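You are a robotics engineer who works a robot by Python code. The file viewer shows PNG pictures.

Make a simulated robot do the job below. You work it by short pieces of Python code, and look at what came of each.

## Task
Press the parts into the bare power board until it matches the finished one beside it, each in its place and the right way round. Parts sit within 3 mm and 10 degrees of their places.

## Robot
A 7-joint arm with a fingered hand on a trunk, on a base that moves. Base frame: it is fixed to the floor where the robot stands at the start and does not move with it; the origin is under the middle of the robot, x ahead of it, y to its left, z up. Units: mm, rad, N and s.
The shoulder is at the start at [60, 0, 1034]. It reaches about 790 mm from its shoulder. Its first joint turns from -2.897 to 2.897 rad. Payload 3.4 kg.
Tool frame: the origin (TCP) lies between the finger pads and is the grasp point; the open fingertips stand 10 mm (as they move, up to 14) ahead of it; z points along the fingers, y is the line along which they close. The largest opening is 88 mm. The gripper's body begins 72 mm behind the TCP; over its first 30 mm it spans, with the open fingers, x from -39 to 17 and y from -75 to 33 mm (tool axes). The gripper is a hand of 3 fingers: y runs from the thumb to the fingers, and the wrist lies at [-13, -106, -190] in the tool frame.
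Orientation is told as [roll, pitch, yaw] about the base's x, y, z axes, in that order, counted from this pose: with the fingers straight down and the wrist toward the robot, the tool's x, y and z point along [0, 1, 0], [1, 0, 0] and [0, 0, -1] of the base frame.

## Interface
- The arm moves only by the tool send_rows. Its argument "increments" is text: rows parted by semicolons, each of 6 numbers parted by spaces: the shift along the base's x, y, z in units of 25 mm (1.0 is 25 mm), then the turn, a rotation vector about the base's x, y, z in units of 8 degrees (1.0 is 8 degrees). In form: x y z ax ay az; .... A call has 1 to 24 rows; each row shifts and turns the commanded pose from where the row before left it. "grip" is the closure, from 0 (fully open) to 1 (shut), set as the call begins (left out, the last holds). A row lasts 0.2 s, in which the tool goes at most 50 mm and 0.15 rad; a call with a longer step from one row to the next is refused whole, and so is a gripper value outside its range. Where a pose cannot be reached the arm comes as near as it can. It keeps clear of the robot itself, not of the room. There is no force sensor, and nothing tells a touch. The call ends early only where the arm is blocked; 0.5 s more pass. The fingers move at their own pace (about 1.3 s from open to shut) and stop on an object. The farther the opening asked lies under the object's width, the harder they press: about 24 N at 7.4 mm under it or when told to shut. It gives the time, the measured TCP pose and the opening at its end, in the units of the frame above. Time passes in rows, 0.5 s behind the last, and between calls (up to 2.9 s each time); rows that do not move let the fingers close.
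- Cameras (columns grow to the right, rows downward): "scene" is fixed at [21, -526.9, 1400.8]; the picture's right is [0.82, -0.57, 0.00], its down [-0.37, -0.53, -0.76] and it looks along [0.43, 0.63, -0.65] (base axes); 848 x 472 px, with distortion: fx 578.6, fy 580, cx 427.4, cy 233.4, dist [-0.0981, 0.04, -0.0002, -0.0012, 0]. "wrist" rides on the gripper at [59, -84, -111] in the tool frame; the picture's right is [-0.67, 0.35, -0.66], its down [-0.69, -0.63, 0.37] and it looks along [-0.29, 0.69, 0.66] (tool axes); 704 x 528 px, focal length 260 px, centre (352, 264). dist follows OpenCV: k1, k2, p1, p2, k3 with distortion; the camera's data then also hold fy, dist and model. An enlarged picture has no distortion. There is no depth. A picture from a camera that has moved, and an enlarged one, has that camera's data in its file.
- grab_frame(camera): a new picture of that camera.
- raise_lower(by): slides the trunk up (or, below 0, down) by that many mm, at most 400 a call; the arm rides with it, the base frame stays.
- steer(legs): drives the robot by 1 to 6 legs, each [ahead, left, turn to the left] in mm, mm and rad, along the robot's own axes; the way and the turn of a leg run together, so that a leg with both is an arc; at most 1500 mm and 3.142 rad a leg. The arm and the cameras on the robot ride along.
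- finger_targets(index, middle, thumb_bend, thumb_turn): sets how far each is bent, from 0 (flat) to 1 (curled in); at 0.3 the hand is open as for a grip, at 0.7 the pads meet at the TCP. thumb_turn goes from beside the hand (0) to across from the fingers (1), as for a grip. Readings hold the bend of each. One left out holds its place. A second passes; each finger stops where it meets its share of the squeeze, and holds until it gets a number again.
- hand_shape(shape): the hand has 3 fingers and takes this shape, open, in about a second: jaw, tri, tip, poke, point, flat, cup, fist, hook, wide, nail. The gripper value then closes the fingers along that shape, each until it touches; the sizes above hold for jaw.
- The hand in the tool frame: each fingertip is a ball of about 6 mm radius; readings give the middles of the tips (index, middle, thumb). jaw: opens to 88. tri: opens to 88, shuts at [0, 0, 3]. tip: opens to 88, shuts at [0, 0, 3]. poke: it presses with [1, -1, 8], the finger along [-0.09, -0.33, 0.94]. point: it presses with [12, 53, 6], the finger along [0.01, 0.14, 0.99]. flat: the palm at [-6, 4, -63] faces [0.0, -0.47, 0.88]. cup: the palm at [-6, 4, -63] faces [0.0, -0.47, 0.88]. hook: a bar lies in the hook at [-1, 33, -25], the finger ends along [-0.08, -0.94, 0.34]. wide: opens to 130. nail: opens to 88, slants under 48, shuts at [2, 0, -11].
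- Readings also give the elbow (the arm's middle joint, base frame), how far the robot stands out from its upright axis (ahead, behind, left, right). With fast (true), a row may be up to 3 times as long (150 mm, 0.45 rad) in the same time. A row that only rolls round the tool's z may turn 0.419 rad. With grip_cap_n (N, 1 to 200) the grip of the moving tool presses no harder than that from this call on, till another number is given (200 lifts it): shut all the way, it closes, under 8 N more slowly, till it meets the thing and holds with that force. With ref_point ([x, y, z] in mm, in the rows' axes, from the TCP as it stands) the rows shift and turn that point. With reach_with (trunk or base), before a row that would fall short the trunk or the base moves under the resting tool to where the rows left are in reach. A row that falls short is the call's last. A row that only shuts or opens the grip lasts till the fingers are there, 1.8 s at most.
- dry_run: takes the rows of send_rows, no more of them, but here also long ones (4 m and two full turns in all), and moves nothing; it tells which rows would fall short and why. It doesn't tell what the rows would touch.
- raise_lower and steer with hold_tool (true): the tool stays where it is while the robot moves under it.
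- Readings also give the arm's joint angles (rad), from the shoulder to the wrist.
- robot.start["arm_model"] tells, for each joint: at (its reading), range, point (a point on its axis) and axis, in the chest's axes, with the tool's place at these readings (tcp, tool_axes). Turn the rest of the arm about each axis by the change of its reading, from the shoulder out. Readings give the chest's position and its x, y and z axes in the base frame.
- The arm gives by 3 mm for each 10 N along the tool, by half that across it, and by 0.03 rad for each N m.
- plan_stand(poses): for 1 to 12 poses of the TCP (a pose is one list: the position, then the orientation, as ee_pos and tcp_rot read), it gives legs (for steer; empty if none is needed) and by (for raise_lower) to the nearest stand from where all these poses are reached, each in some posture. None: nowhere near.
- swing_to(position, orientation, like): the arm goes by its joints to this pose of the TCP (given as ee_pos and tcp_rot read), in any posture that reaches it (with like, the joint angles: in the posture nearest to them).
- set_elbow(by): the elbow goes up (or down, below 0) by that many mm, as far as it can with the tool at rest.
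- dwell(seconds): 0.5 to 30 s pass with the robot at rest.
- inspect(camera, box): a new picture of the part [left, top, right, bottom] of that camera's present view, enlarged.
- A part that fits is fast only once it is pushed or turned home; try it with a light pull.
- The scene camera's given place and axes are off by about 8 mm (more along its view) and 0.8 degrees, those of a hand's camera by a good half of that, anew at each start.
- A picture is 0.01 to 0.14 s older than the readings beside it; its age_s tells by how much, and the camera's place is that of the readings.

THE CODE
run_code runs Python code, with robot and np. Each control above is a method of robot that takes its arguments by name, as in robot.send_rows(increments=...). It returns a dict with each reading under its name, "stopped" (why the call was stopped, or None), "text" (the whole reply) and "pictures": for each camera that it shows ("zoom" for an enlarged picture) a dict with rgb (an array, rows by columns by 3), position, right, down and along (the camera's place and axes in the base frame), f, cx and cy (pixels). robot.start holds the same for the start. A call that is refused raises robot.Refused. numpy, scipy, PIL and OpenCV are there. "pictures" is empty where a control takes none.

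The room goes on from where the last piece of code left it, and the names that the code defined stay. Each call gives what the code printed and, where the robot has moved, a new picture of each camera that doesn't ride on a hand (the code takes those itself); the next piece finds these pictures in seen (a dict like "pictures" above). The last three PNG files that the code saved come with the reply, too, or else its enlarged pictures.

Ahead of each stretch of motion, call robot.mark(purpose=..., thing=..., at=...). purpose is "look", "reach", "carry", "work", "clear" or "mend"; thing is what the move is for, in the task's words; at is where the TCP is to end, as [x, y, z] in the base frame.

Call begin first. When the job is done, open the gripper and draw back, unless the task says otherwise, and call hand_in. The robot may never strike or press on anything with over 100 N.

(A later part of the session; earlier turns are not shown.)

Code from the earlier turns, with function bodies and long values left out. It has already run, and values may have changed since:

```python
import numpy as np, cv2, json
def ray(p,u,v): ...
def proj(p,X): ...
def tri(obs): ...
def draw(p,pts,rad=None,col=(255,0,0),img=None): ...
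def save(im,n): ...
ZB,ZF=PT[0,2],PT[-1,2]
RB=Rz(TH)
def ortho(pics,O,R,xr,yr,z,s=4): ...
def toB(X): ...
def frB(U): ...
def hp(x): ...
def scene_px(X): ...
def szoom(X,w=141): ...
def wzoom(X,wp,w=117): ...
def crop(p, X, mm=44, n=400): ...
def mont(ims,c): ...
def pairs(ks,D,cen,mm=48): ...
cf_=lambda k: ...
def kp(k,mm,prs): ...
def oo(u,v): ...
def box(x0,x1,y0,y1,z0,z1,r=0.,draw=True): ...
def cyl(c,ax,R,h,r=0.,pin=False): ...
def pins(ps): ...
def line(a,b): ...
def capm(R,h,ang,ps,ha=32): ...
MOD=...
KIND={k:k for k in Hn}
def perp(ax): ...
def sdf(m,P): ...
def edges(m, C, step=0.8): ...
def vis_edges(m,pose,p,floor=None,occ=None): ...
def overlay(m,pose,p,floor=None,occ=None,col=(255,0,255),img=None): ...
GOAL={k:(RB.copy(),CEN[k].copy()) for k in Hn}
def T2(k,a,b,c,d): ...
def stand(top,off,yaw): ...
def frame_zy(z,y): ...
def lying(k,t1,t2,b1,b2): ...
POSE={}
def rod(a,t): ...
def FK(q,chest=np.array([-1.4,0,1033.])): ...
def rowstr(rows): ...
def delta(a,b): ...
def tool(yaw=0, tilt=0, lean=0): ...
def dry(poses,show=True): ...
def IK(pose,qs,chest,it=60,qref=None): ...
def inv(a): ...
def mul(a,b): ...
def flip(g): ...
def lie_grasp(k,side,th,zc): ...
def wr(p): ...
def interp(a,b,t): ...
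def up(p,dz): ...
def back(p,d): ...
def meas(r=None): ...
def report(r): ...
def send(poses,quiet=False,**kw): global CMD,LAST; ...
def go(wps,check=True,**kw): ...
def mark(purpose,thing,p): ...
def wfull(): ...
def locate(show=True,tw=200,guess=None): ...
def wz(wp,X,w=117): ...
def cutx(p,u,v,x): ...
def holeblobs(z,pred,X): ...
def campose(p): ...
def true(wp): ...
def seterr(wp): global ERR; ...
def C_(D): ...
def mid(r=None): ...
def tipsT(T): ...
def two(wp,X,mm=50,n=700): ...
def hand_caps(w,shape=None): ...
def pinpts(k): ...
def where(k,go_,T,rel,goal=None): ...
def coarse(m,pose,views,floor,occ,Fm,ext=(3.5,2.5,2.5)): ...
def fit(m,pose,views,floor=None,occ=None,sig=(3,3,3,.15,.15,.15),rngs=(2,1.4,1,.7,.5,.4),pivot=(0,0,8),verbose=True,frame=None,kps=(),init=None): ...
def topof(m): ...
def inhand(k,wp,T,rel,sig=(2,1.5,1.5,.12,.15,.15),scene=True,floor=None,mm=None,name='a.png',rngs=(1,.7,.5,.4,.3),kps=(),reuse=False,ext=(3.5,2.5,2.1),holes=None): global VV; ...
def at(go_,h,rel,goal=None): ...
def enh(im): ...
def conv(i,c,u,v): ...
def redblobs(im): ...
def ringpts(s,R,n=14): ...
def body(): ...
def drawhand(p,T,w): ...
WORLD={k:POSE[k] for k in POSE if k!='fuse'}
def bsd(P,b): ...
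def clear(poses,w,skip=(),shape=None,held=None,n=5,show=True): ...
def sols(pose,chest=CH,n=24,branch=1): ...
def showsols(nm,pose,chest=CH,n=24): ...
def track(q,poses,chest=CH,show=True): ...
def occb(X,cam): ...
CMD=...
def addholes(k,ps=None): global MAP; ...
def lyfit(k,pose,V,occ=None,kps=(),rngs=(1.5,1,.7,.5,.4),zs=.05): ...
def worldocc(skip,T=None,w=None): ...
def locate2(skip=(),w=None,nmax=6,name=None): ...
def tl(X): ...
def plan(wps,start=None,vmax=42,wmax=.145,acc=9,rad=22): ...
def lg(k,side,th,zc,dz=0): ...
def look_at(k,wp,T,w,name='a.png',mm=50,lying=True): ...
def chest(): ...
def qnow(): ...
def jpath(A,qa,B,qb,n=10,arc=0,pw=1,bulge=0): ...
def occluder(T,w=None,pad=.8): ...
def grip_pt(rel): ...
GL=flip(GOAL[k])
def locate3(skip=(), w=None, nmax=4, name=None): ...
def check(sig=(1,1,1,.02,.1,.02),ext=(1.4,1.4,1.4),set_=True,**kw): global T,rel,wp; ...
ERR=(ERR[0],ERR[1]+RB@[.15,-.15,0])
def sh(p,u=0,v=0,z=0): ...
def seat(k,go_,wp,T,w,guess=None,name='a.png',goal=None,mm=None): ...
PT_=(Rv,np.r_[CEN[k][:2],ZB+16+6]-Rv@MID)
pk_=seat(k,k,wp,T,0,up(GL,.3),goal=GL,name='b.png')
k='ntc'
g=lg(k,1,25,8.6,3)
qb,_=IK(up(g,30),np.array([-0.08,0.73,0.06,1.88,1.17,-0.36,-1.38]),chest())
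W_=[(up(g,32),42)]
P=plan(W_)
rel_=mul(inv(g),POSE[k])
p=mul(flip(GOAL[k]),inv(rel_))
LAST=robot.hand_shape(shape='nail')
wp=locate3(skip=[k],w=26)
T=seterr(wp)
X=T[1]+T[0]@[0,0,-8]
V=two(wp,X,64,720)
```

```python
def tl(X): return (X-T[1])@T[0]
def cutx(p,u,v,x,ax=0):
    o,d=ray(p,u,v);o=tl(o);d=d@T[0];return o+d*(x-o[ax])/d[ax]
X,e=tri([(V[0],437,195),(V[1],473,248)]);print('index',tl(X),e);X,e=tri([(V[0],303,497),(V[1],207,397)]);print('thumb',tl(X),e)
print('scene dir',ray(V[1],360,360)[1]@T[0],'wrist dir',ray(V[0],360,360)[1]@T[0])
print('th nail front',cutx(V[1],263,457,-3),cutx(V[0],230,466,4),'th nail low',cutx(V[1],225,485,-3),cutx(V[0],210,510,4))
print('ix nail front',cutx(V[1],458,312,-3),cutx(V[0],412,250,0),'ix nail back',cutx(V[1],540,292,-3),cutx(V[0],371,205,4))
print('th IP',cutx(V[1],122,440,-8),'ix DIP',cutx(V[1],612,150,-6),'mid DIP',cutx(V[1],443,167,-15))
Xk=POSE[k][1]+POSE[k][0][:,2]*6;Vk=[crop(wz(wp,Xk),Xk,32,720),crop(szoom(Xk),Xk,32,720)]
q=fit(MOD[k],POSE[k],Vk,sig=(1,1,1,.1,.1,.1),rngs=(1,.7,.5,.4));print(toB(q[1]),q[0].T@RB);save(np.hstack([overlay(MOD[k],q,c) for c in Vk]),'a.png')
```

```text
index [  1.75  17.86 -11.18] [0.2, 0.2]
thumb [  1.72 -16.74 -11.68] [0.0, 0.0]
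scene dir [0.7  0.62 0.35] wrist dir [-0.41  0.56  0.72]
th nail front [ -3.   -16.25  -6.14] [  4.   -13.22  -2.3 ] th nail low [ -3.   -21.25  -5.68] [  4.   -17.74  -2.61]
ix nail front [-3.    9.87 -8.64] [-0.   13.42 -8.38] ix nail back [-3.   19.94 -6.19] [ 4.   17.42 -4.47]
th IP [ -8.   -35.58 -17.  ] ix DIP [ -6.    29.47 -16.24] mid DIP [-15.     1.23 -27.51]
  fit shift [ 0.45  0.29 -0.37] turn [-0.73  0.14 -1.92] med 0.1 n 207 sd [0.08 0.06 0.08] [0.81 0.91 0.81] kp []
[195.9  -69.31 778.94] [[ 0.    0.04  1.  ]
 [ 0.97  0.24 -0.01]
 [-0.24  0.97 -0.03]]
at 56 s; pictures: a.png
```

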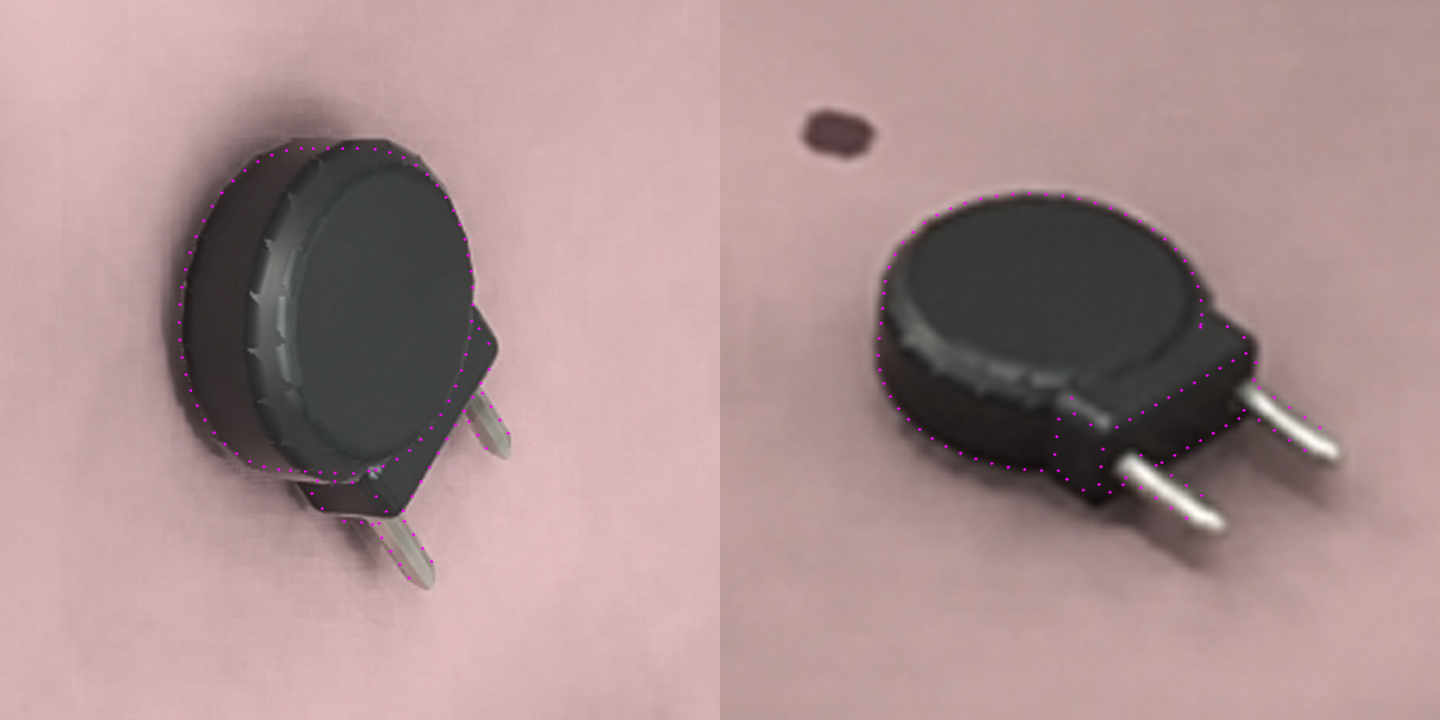

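```python
MOD['ntc']=[cyl([-3,0,8.6],[1,0,0],7.15,6,r=1.1),box(-2.1,2.1,-5.1,5.1,0,3,.4)]+pins([(0,3.75),(0,-3.75)])
POSE[k]=WORLD[k]=q=fit(MOD[k],q,Vk,sig=(1,1,1,.1,.1,.1),rngs=(.7,.5,.4))
MIDS=dict(tip=np.array([.7,0,2.7]),nail=np.array([1.7,.5,-11.4]),jaw=np.array([-1.5,0,2.7]));SHAPE='nail';MID=MIDS[SHAPE]
_hc=hand_caps
def hand_caps(w,shape=None):
    shape=shape or SHAPE
    if shape!='nail': return _hc(w,shape)
    a=w/2+5.2
    ch=[[([1.7,-a,-11.6],6.2),([1,-a-18.5,-17],8.3),([0,-a-22,-44],11),([0,-14,-76],14)],[([1.7,a,-11.2],5.7),([1.7,a+12,-16],7.2),([2,a+26,-30],8.3),([5,30,-63],10)],
        [([-7,-3,-42],6),([-7,2,-28],7.2),([-8,28,-26],8.3),([-12,30,-63],10)]];C=[];Rr=[]
    for c in ch:
        for (p,r1),(q,r2) in zip(c[:-1],c[1:]):
            p,q=np.array(p,float),np.array(q,float)
            for t in np.linspace(0,1,int(np.linalg.norm(p-q)/3)+2): C.append(p+(q-p)*t);Rr.append(r1+(r2-r1)*t)
    return np.array(C),np.array(Rr)
g=lie_grasp(k,1,25,9.4);g=(g[0],np.r_[g[1][:2],ZF+7.0]-g[0]@MID);clear(g,24,skip=[k])
def look_at(k,wp,T,w,name='a.png',mm=50,lying=True):
    ps=POSE[k];m=MOD[KIND[k]];X=ps[1]+ps[0][:,2]*(topof(m)/2-(2 if lying else 0));V=[crop(wz(wp,X,int(mm*3)),X,mm,720),crop(szoom(X),X,mm,720)];oc=worldocc([k],T,w)
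    fl=None if lying else ps[1][2]
    q=lyfit(k,ps,V,occ=oc,zs=.3,rngs=(1,.7,.5,.4)) if lying else fit(m,ps,V,floor=fl,occ=oc,sig=(1,1,.3,.02,.02,.03),rngs=(1,.7,.5,.4))
    a=w/2+5.5;loc=np.array([[0,a,0],[0,-a,0]])+MID if SHAPE!='jaw' else np.array([[5,a,2.7],[-9,a,2.7],[0,-a,2.7]]);tp=T[1]+loc@T[0].T
    save(np.hstack([draw(c,tp,6,img=overlay(m,q,c,fl,oc)) for c in V]),name);globals()['VV']=V;return q
r=go([(C_(up(g,8)),12),(C_(g),3)]);wp=locate3(skip=[k],w=24);T=true(wp);print('left',(g[1]-T[1])@RB);q=look_at(k,wp,T,23.5)
```

```text
fit shift [ 0.15 -0.03 -0.14] turn [ 0.07  2.5  -0.65] med 0.1 n 215 sd [0.08 0.06 0.09] [0.82 0.86 0.8 ] kp []
  clear [('foam', (1.0, 'f', 0)), ('ga', (2.8, 'f', 0)), ('hsa', (4.6, 'f', 0)), ('bench', (35.9, 'f', 0)), ('big', (36.5, 'f', 0))]
t 57.9 stop None at [196.61 -66.   773.8 ] off [0.75 2.03 1.19] [-0.05  0.    0.03] w 23.4 
  tips [[2.3, 18.3, -10.5], [-7.6, -3.4, -39.5], [0.6, -17.6, -11.3]] q [0.363, 0.852, 0.562, 1.859, 1.124, -0.686, -1.656] chest [0.0, -0.0, 1034.7]
locate: holes 11 ['gl', 'bcon', 'ga', 'brl'] med 0.15 px 0.09 sd 0.04
left [-1.42 -0.07 -0.45]
  fit shift [-0.2  -0.02  0.08] turn [ 0.9  -0.07  0.22] med 0.12 n 160 sd [0.08 0.12 0.08] [0.83 0.46 0.88] kp []
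  ntc [196.07 -69.51 778.83] axis [-0.23  0.97 -0.03] y [ 0.97  0.23 -0.07]
at 58 s; pictures: scene, a.png
```

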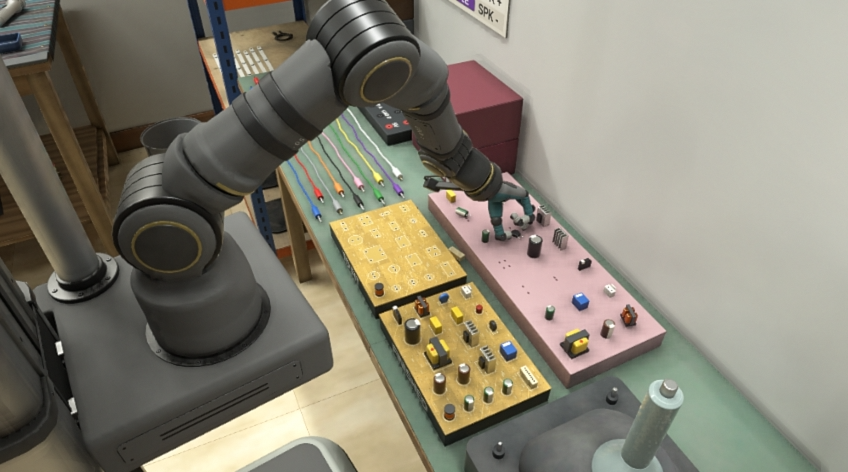

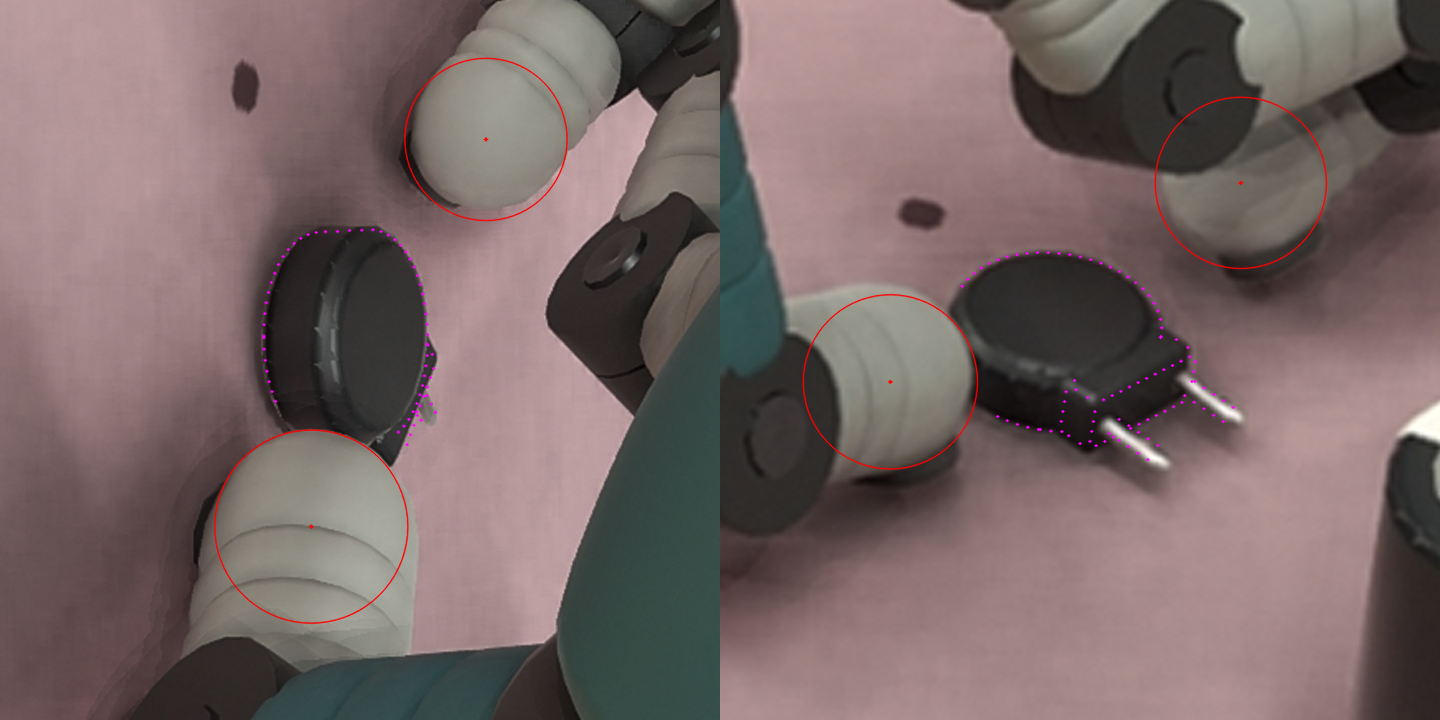

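```python
a=sh(CMD,-.8,0,-1.2);r=send([a,a,a,a,a,a],grip=1.0,grip_cap_n=5)
WH=12;wp=locate3(skip=[k],w=WH);T=true(wp);print('left',(g[1]-T[1])@RB);rel0=mul(inv(T),POSE[k])
def inhand(k,wp,T,rel,sig=(2,1.5,1.5,.12,.15,.15),scene=True,floor=None,mm=None,name='a.png',rngs=(1,.7,.5,.4,.3),kps=(),reuse=False,ext=(3.5,2.5,2.1),holes=None):
    global VV
    m=MOD[KIND[k]];pp=mul(T,rel);top=topof(m)
    X=pp[1]+pp[0][:,2]*(top-9)/2;mm=mm or max(top+24,40)
    if not reuse: VV=[crop(wz(wp,X,int(max(117,mm*3.1))),X,mm,720),crop(szoom(X),X,mm,720)]
    V=VV;o1=occluder(T);o2=worldocc([k]);oc=lambda X,c:o1(X,c)|o2(X,c);U=V if scene else V[:1]
    pv=inv(rel)[0]@MID+inv(rel)[1]
    init=coarse(m,pp,U,floor,oc,T[0],ext) if (ext and not len(kps)) else None
    ps=fit(m,pp,U,floor=floor,occ=oc,sig=sig,frame=T[0],pivot=pv,rngs=rngs,kps=kps,init=init)
    ims=[]
    for c in V:
        im=overlay(m,ps,c,floor,oc)
        for u,v in proj(c,pinpts(k)@ps[0].T+ps[1]): cv2.circle(im,(int(u),int(v)),3,(0,90,255),1,cv2.LINE_AA)
        ims.append(im)
    save(np.hstack(ims),name)
    return mul(inv(T),ps)
rel=inhand(k,wp,T,rel0);grip_pt(rel)
```

```text
t 59.6 stop None at [194.97 -67.87 772.7 ] off [-0.08  0.16  1.29] [-0.03 -0.11  0.03] w 11.5 
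  tips [[3.0, 10.4, -10.8], [-8.1, -3.1, -46.8], [2.3, -13.7, -11.6]] q [0.365, 0.853, 0.562, 1.861, 1.117, -0.686, -1.649] chest [0.2, 1.3, 1034.3]
locate: holes 0 ['gl', 'bcon', 'ga', 'brl', 'yl', 'big'] med 0.07 px None sd 0.16
left [-1.22  1.1   0.33]
  coarse [-0.7  -0.75  0.  ] score 0.73
  fit shift [-0.72 -0.76 -0.01] turn [ 0.31  0.8  -2.69] med 0.08 n 117 sd [0.1  0.18 0.1 ] [1.12 0.86 1.15] kp []
  pinch point in the part [3.37 1.49 8.57]
at 60 s; pictures: scene, a.png
```

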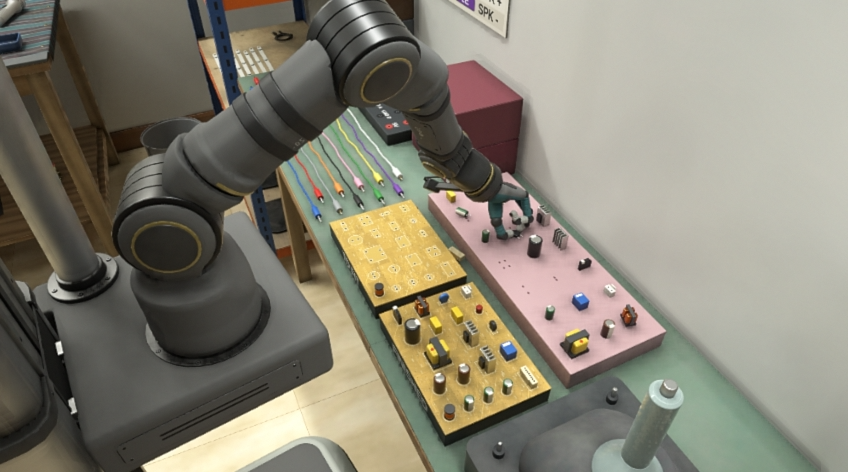

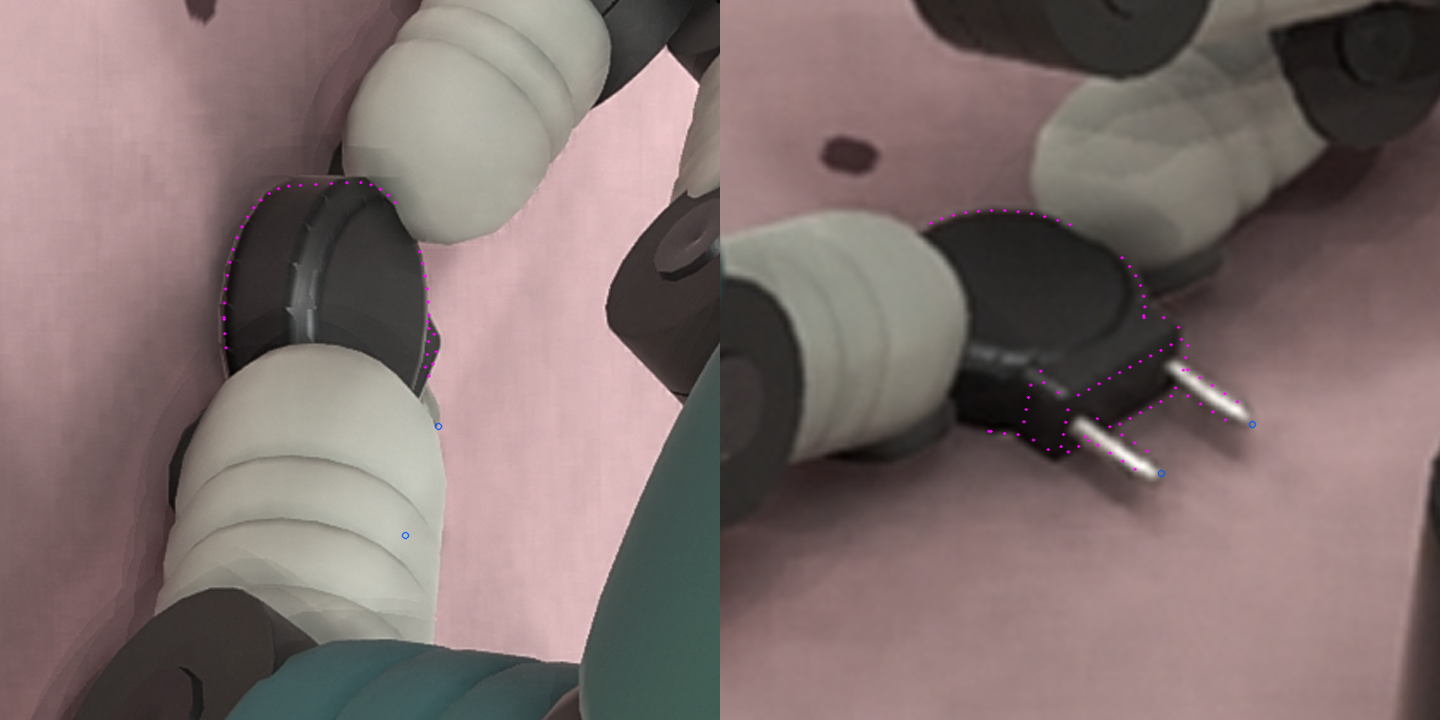

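```python
GL=flip(GOAL[k]);p=mul(GL,inv(rel));mark('carry','black disc',p)
r=go([(up(CMD,36),8)]);del WORLD[k]
wp=locate3(w=WH);T=seterr(wp);rel=inhand(k,wp,T,rel,sig=(1.5,1.5,1.5,.15,.25,.15));grip_pt(rel)
p=mul(GL,inv(rel));print('hand toward',-p[0][:,2]@RB,'thumb',-p[0][:,1]@RB);clear(up(p,2),WH)
W_=[(up(p,40),42),(up(p,13),10)];P=plan(W_);print(len(P));clear(P,WH,held=(k,rel));track(qnow(),P,chest());print(dry(P[-24:],False)['text'])
```

```text
t 61.0 stop None at [196.08 -67.19 808.  ] off [1.03 0.84 0.59] [-0.1  -0.07  0.03] w 8.7 
  tips [[2.7, 9.3, -9.8], [-7.1, -3.5, -44.8], [1.8, -13.1, -11.1]] q [0.379, 0.744, 0.583, 1.888, 1.251, -0.654, -1.754] chest [0.3, 1.4, 1034.2]
locate: holes 12 ['bcon', 'bdisc', 'ga', 'brl'] med 0.16 px 0.08 sd 0.05
true [195.98 -66.39 807.69] cmd-true [-0.93 -1.64 -0.29] [ 0.07  0.02 -0.01] meas-true [ 0.1  -0.8   0.31]
  coarse [ 0.  -1.1  2.1] score 0.6
  fit shift [ 0.11 -0.21  2.76] turn [ 1.51 -0.63  0.6 ] med 0.08 n 121 sd [0.11 0.16 0.11] [0.99 1.19 1.37] kp []
  pinch point in the part [5.96 1.46 9.56]
hand toward [-0.91  0.09  0.4 ] thumb [0.1  0.99 0.01]
  clear [('board', (-0.2, 'f', 0)), ('bench', (29.8, 'f', 0)), ('leads', (34.4, 'b', 0)), ('bcon', (46.3, 'f', 0)), ('foam', (52.0, 'f', 0))]
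21
  clear [('board', (6.4, 'p', 20)), ('ga', (11.2, 'p', 7)), ('big', (27.4, 'p', 0)), ('foam', (28.6, 'p', 10)), ('hsa', (30.3, 'f', 0))]
   end [-0.43  1.03  0.35  1.98  1.56 -1.53  1.16] margins [2.42 1.03 1.82 0.31 1.3  0.43 1.32] err 0.0 maxstep 0.21
every row is in reach
fingertips at the last pose, as now bent (base frame): [[428.0, 79.0, 793.0], [396.0, 99.0, 799.0], [432.0, 100.0, 794.0]]
at 61 s; pictures: scene, a.png
```

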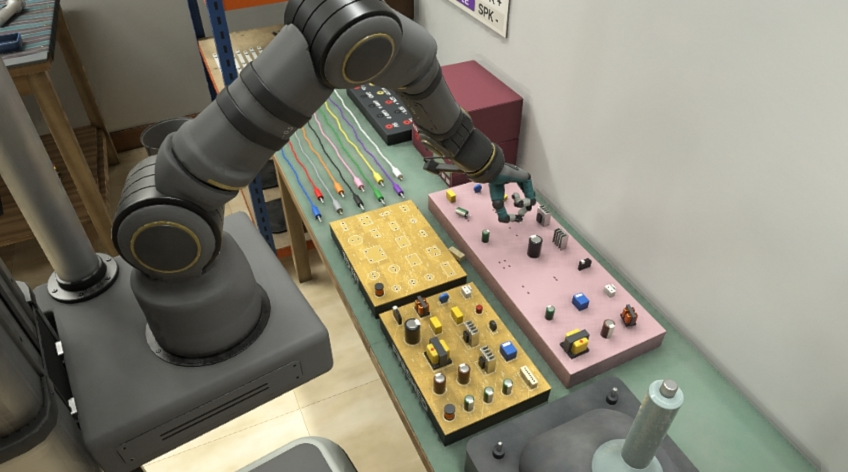

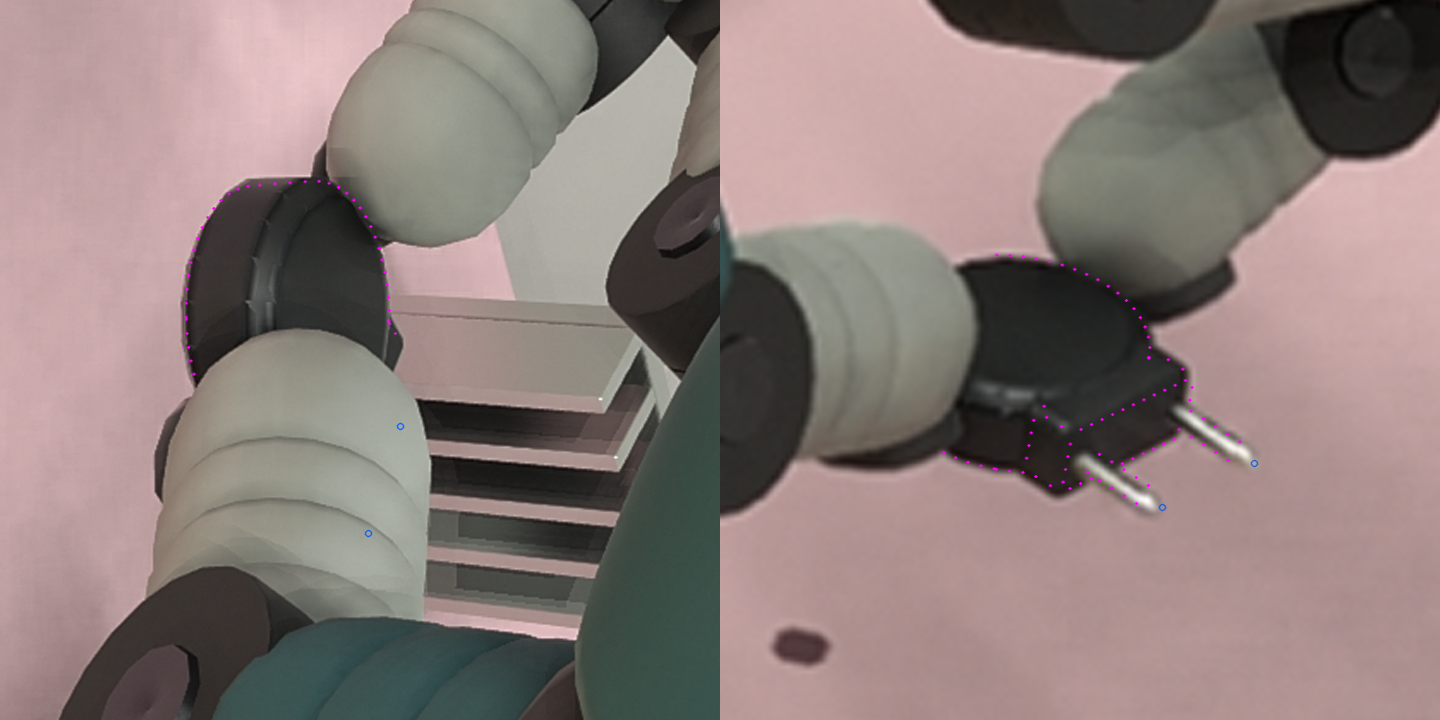

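```python
LAST=robot.dwell(seconds=1.0);report(LAST)
wp=locate3(w=WH);T=seterr(wp);rel2=inhand(k,wp,T,rel,sig=(1.5,1.5,1.5,.15,.25,.15));grip_pt(rel2)
```

```text
t 62.0 stop None at [196.1  -67.29 807.7 ] off [1.05 0.74 0.29] [-0.1  -0.07  0.03] w 8.7 
  tips [[2.7, 9.3, -9.8], [-7.1, -3.5, -44.8], [1.8, -13.1, -11.1]] q [0.379, 0.744, 0.583, 1.888, 1.251, -0.656, -1.754] chest [0.3, 1.4, 1034.2]
locate: holes 12 ['bcon', 'bdisc', 'ga', 'brl'] med 0.15 px 0.08 sd 0.05
true [195.95 -66.62 807.67] cmd-true [-0.9  -1.41 -0.26] [ 0.11 -0.02 -0.  ] meas-true [ 0.14 -0.66  0.03]
  coarse [ 0.35 -0.05  0.  ] score 0.76
  fit shift [-0.08 -0.03  0.11] turn [-0.43  0.79 -0.69] med 0.07 n 120 sd [0.11 0.19 0.11] [0.97 1.2  1.28] kp []
  pinch point in the part [6.03 1.49 9.68]
at 62 s; pictures: scene, a.png
```

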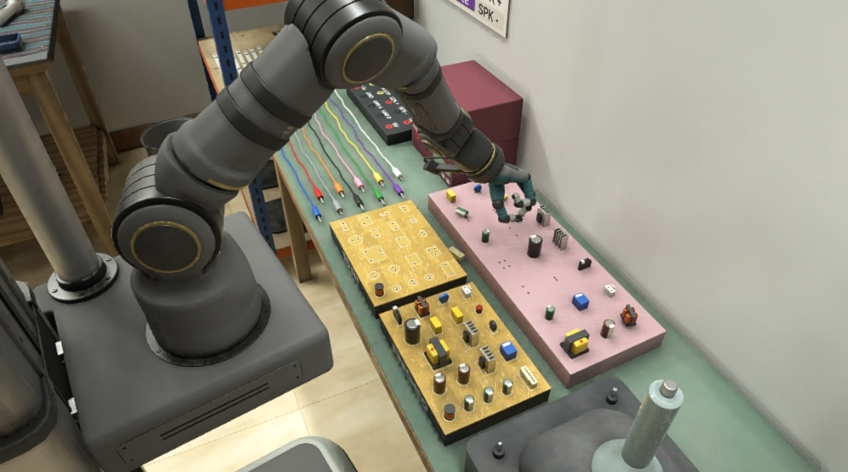

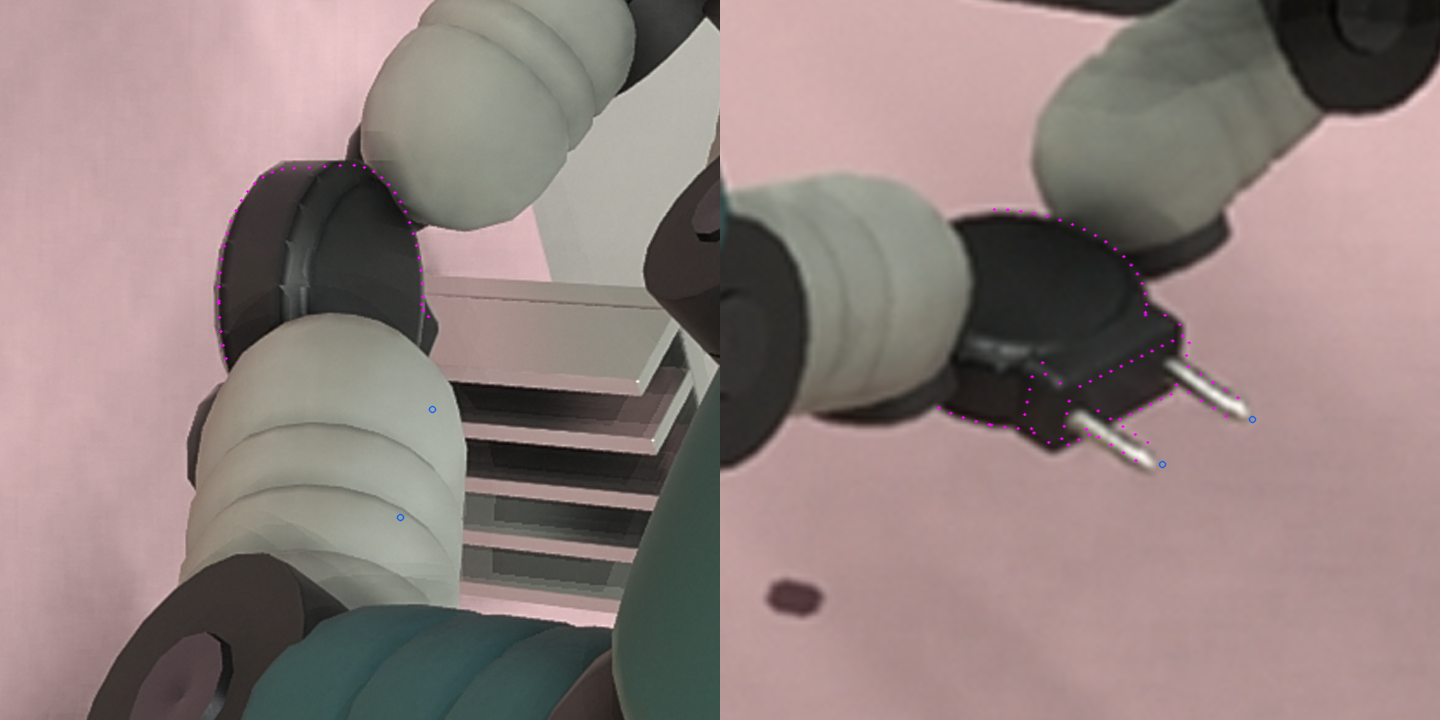

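```python
rel=inhand(k,wp,T,rel2,reuse=True,name='b.png',kps=[(1,(0,3.75,-6),532,417),(1,(0,-3.75,-6),438,469),(1,(0,3.75,0),450,362),(1,(0,-3.75,0),352,414)]);grip_pt(rel)
p=mul(GL,inv(rel));ERR=(np.eye(3),RB@[-.8,-1.5,0.3]);m_=interp(CMD,p,.45);m_=(m_[0],np.r_[m_[1][:2],828])
W_=[(m_,42),(up(p,36),42),(C_(up(p,12)),8)];P=plan(W_);print(len(P));clear(P,WH,held=(k,rel))
r=go(W_);d=check(sig=(1.5,1.5,1.5,.1,.2,.1),ext=(2.1,2.1,2.1))
```

```text
fit shift [-0.01 -0.26 -0.3 ] turn [-2.91  1.26  1.97] med 0.1 n 133 sd [0.09 0.14 0.08] [0.74 0.8  0.86] kp [-0.15  0.   -0.06 -0.06 -0.04  0.11  0.28  0.02]
  pinch point in the part [5.76 1.75 9.56]
21
  clear [('board', (5.7, 'p', 20)), ('ga', (20.5, 'f', 2)), ('big', (27.6, 'p', 0)), ('hsa', (30.7, 'f', 0)), ('foam', (32.9, 'p', 0))]
t 67.4 stop None at [ 58.89  10.44 786.3 ] off [-2.34  0.89  0.34] [-0.1   0.21  0.27] w 8.2 
  tips [[2.9, 9.5, -9.9], [-7.1, -3.5, -44.8], [1.8, -13.1, -11.1]] q [-0.127, 1.124, 0.621, 2.047, 1.312, -1.726, 1.108] chest [0.3, 0.6, 1034.7]
locate: holes 20 ['ya', 'ind', 'bdisc', 'gl'] med 0.07 px 0.29 sd 0.05
true [ 61.34  11.83 786.26] cmd-true [-0.1  -2.28 -0.3 ] [ 0.05 -0.37 -0.29] meas-true [-2.45 -1.39  0.04]
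  coarse [1.05 0.35 0.7 ] score 0.85
  fit shift [0.84 0.58 1.31] turn [ 3.62  5.14 -2.83] med 0.04 n 81 sd [0.21 0.16 0.16] [2.73 1.22 4.86] kp []
  pinch point in the part [7.24 0.99 9.53]
  part from goal: shift [-1.5  -0.4  13.31] turn [1.21 4.81 4.69] pin tips off [[-2.31, -0.31, 13.42], [-1.71, -0.28, 13.24]]
at 67 s; pictures: scene, b.png, a.png
```

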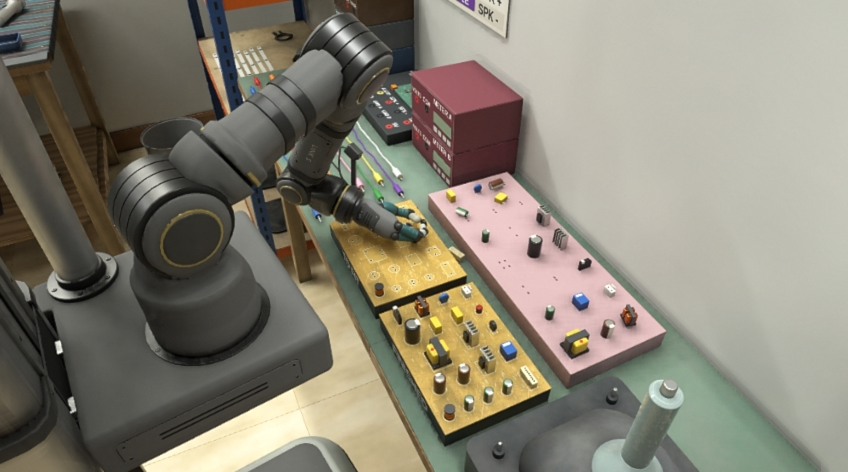

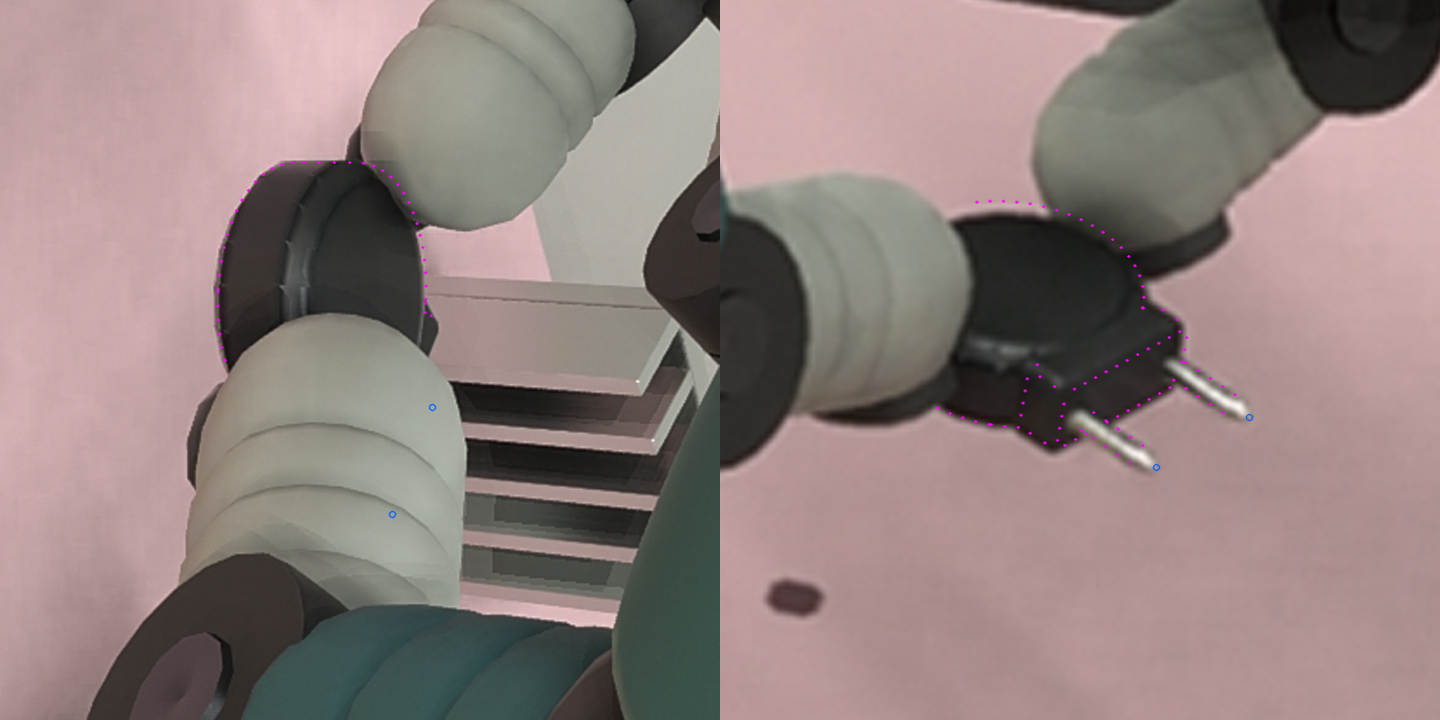

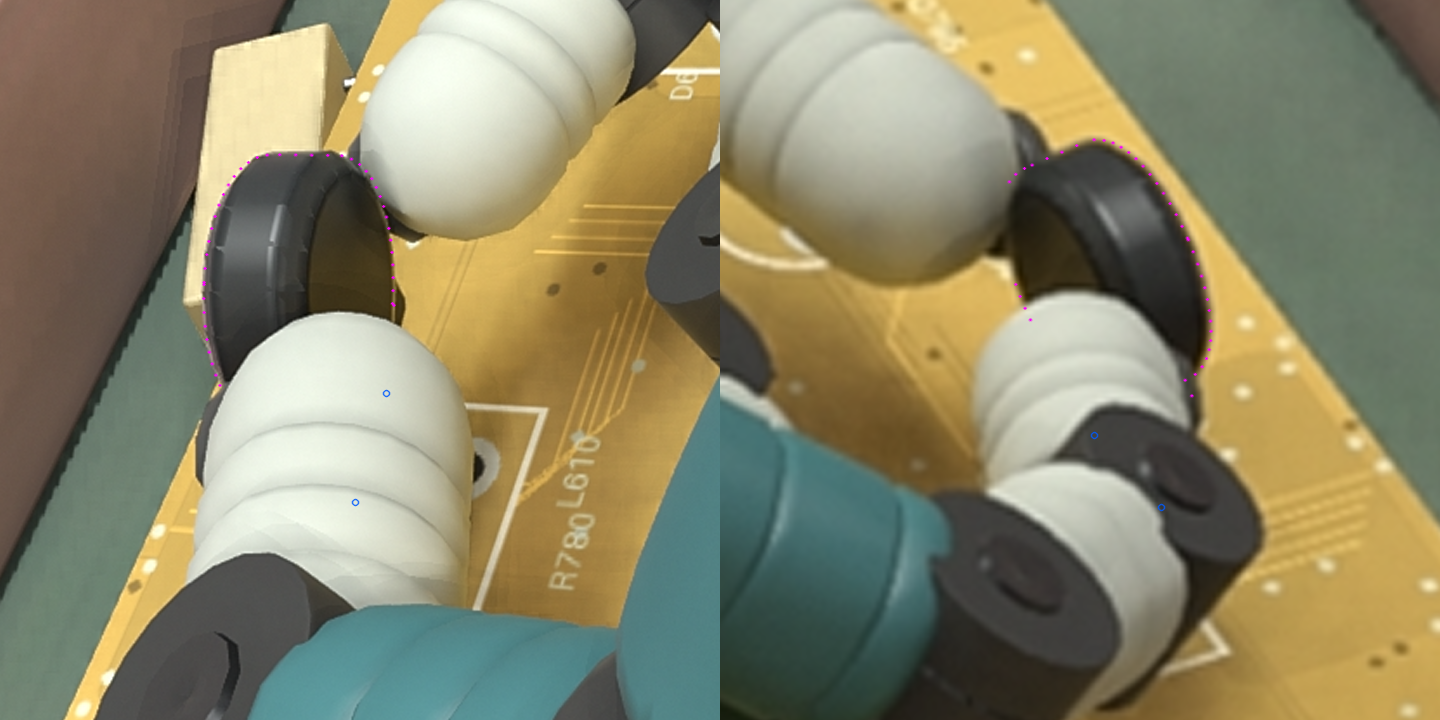

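```python
mark('work','black disc',at(k,0,rel,GL))
b=at(k,7.2,rel,GL);r=send([interp(CMD,b,.55),b]);d=check(sig=(1,1,1,.04,.12,.04),ext=(1.4,1.4,1.4))
```

```text
t 68.1 stop None at [ 60.67   9.4  780.5 ] off [0.84 0.44 0.82] [-0.01  0.01 -0.08] w 8.2 
  tips [[2.9, 9.5, -9.9], [-7.1, -3.5, -44.8], [1.8, -13.1, -11.1]] q [-0.094, 1.131, 0.663, 1.991, 1.398, -1.695, 1.045] chest [0.4, 0.6, 1034.7]
locate: holes 29 ['ya', 'bdisc', 'brl', 'gl'] med 0.11 px 0.29 sd 0.04
true [ 61.57  10.08 779.55] cmd-true [-1.73 -1.12  0.14] [-0.04  0.07 -0.07] meas-true [-0.89 -0.68  0.95]
  coarse [0. 0. 0.] score 0.9
  fit shift [ 0.06 -0.05 -0.08] turn [-0.05  0.02 -0.29] med 0.06 n 85 sd [0.14 0.14 0.13] [1.34 1.17 1.92] kp []
  pinch point in the part [7.21 1.04 9.43]
  part from goal: shift [-1.62  1.14  6.84] turn [ 0.19  0.43 -0.12] pin tips off [[-1.66, 1.16, 6.85], [-1.67, 1.16, 6.82]]
at 68 s; pictures: scene, a.png
```

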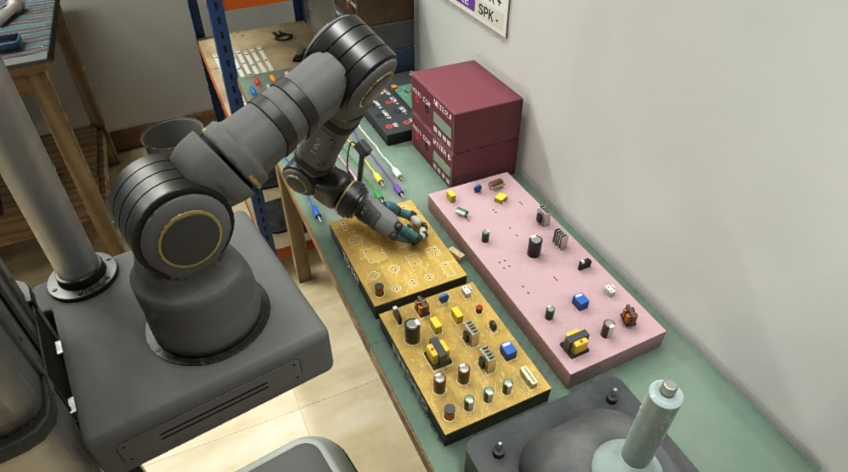

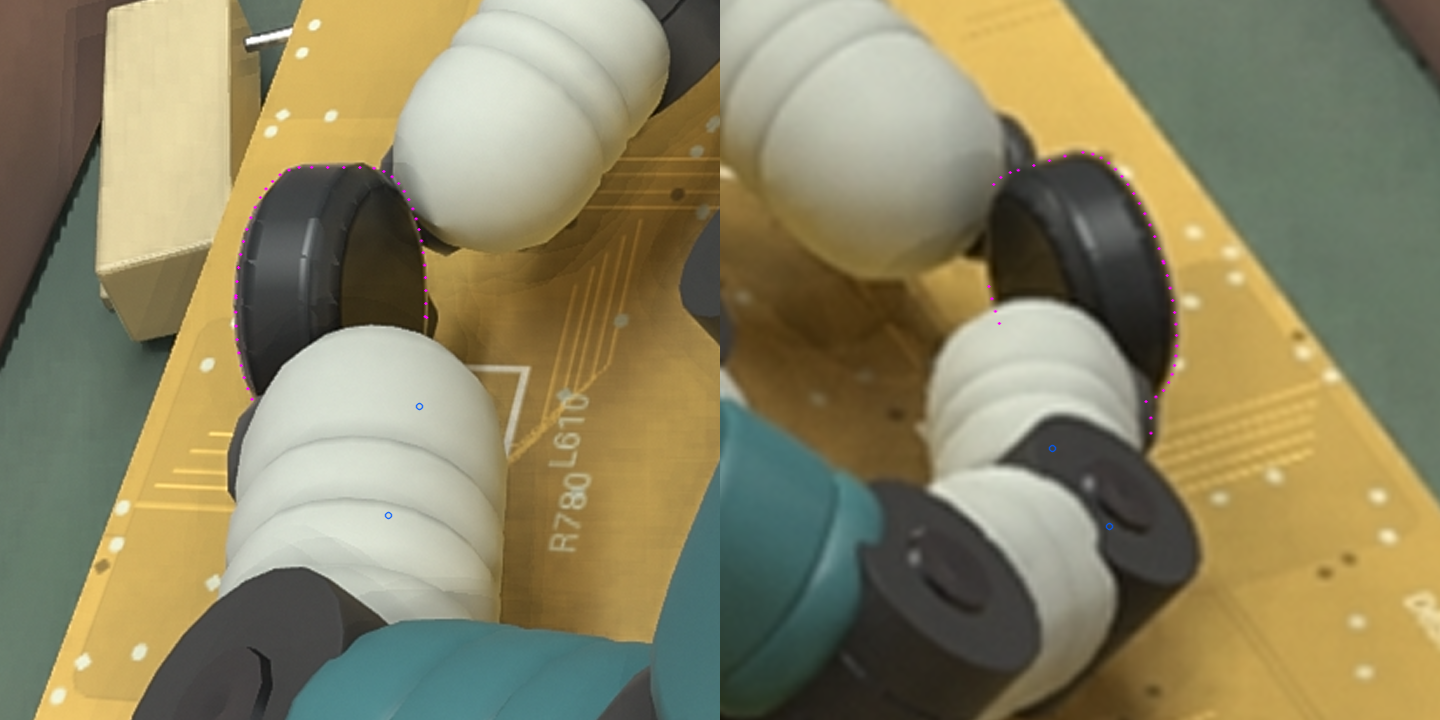

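```python
EM=RB@np.array([-.9,-1.7,.3])
def blend(a=.7):
    global ERR
    ERR=(ERR[0],a*ERR[1]+(1-a)*EM)
blend();r=send([at(k,6.9,rel,GL),at(k,6.3,rel,GL),at(k,5.2,rel,GL)]);d=check(sig=(1,1,1,.04,.12,.04),ext=(1.4,1.4,1.4))
```

```text
t 68.8 stop None at [ 57.24   8.06 779.1 ] off [-1.25 -1.86  1.02] [-0.09  0.09 -0.24] w 8.2 
  tips [[2.9, 9.5, -9.9], [-7.1, -3.5, -44.8], [1.8, -13.1, -11.1]] q [-0.091, 1.127, 0.668, 1.997, 1.401, -1.691, 1.044] chest [0.3, 0.6, 1034.7]
locate: holes 27 ['ya', 'bdisc', 'brl', 'gl'] med 0.11 px 0.3 sd 0.05
true [ 59.92  10.03 778.92] cmd-true [-1.44 -0.12 -0.85] [-0.08 -0.16  0.18] meas-true [-2.68 -1.98  0.18]
  coarse [0. 0. 0.] score 0.9
  fit shift [-0.26  0.12  0.21] turn [ 0.2   3.58 -0.09] med 0.04 n 86 sd [0.13 0.14 0.12] [1.31 0.98 1.81] kp []
  pinch point in the part [7.22 0.93 9.77]
  part from goal: shift [-0.55  1.33  6.36] turn [ 0.36  3.33 -0.17] pin tips off [[-0.89, 1.37, 6.39], [-0.91, 1.37, 6.35]]
at 69 s; pictures: scene, a.png
```

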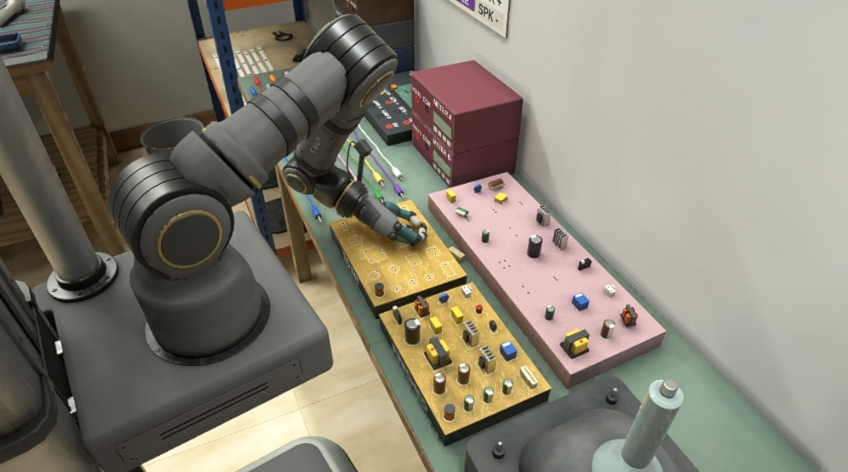

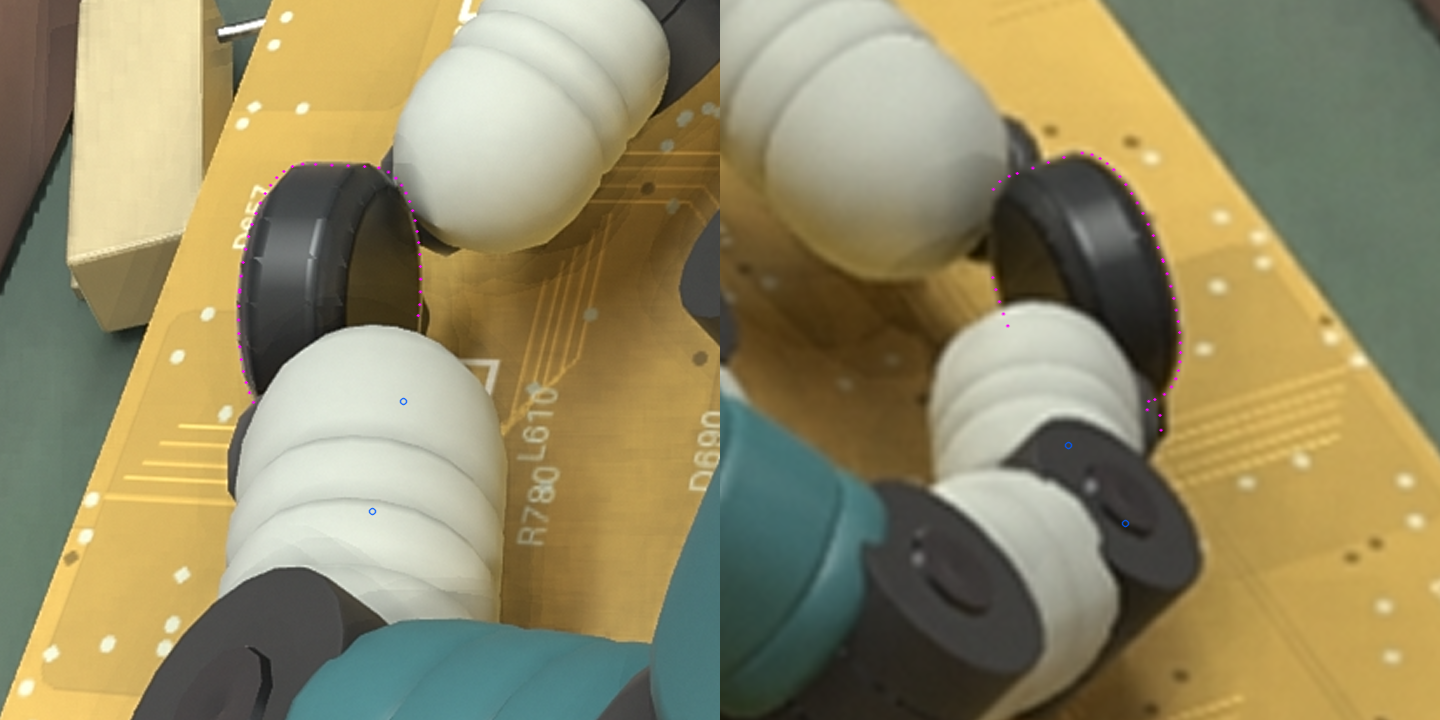

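```python
def tipoff():
    pp=mul(T,rel);P=pinpts(k);return ((P@pp[0].T+pp[1])-(P@GL[0].T+GL[1])).mean(0)@RB
print(tipoff())
r=send([sh(CMD,-.3,.4,1.2),sh(CMD,-.8,1.3,1.2)]);d=check(sig=(1,1,1,.04,.12,.04),ext=(1.4,1.4,1.4));print(tipoff())
```

```text
[ 0.9  -1.37  6.37]
t 69.5 stop None at [ 57.52   8.2  780.3 ] off [-0.17 -3.02  1.02] [-0.09  0.09 -0.24] w 8.2 
  tips [[2.9, 9.5, -9.9], [-7.1, -3.5, -44.8], [1.8, -13.1, -11.1]] q [-0.094, 1.127, 0.67, 1.998, 1.405, -1.695, 1.045] chest [0.3, 0.6, 1034.7]
locate: holes 20 ['ya', 'bdisc', 'brl', 'gl'] med 0.1 px 0.32 sd 0.05
true [ 58.99  10.65 779.64] cmd-true [-1.3   0.57 -0.36] [-0.09 -0.15  0.16] meas-true [-1.47 -2.45  0.66]
  coarse [0. 0. 0.] score 0.88
  fit shift [ 0.02 -0.17 -0.1 ] turn [-0.19 -0.21  0.09] med 0.06 n 82 sd [0.14 0.15 0.13] [1.41 1.02 1.88] kp []
  pinch point in the part [7.18 1.1  9.69]
  part from goal: shift [0.47 0.56 7.12] turn [ 0.35  3.12 -0.35] pin tips off [[0.16, 0.6, 7.15], [0.12, 0.6, 7.11]]
[-0.14 -0.6   7.13]
at 69 s; pictures: scene, a.png
```

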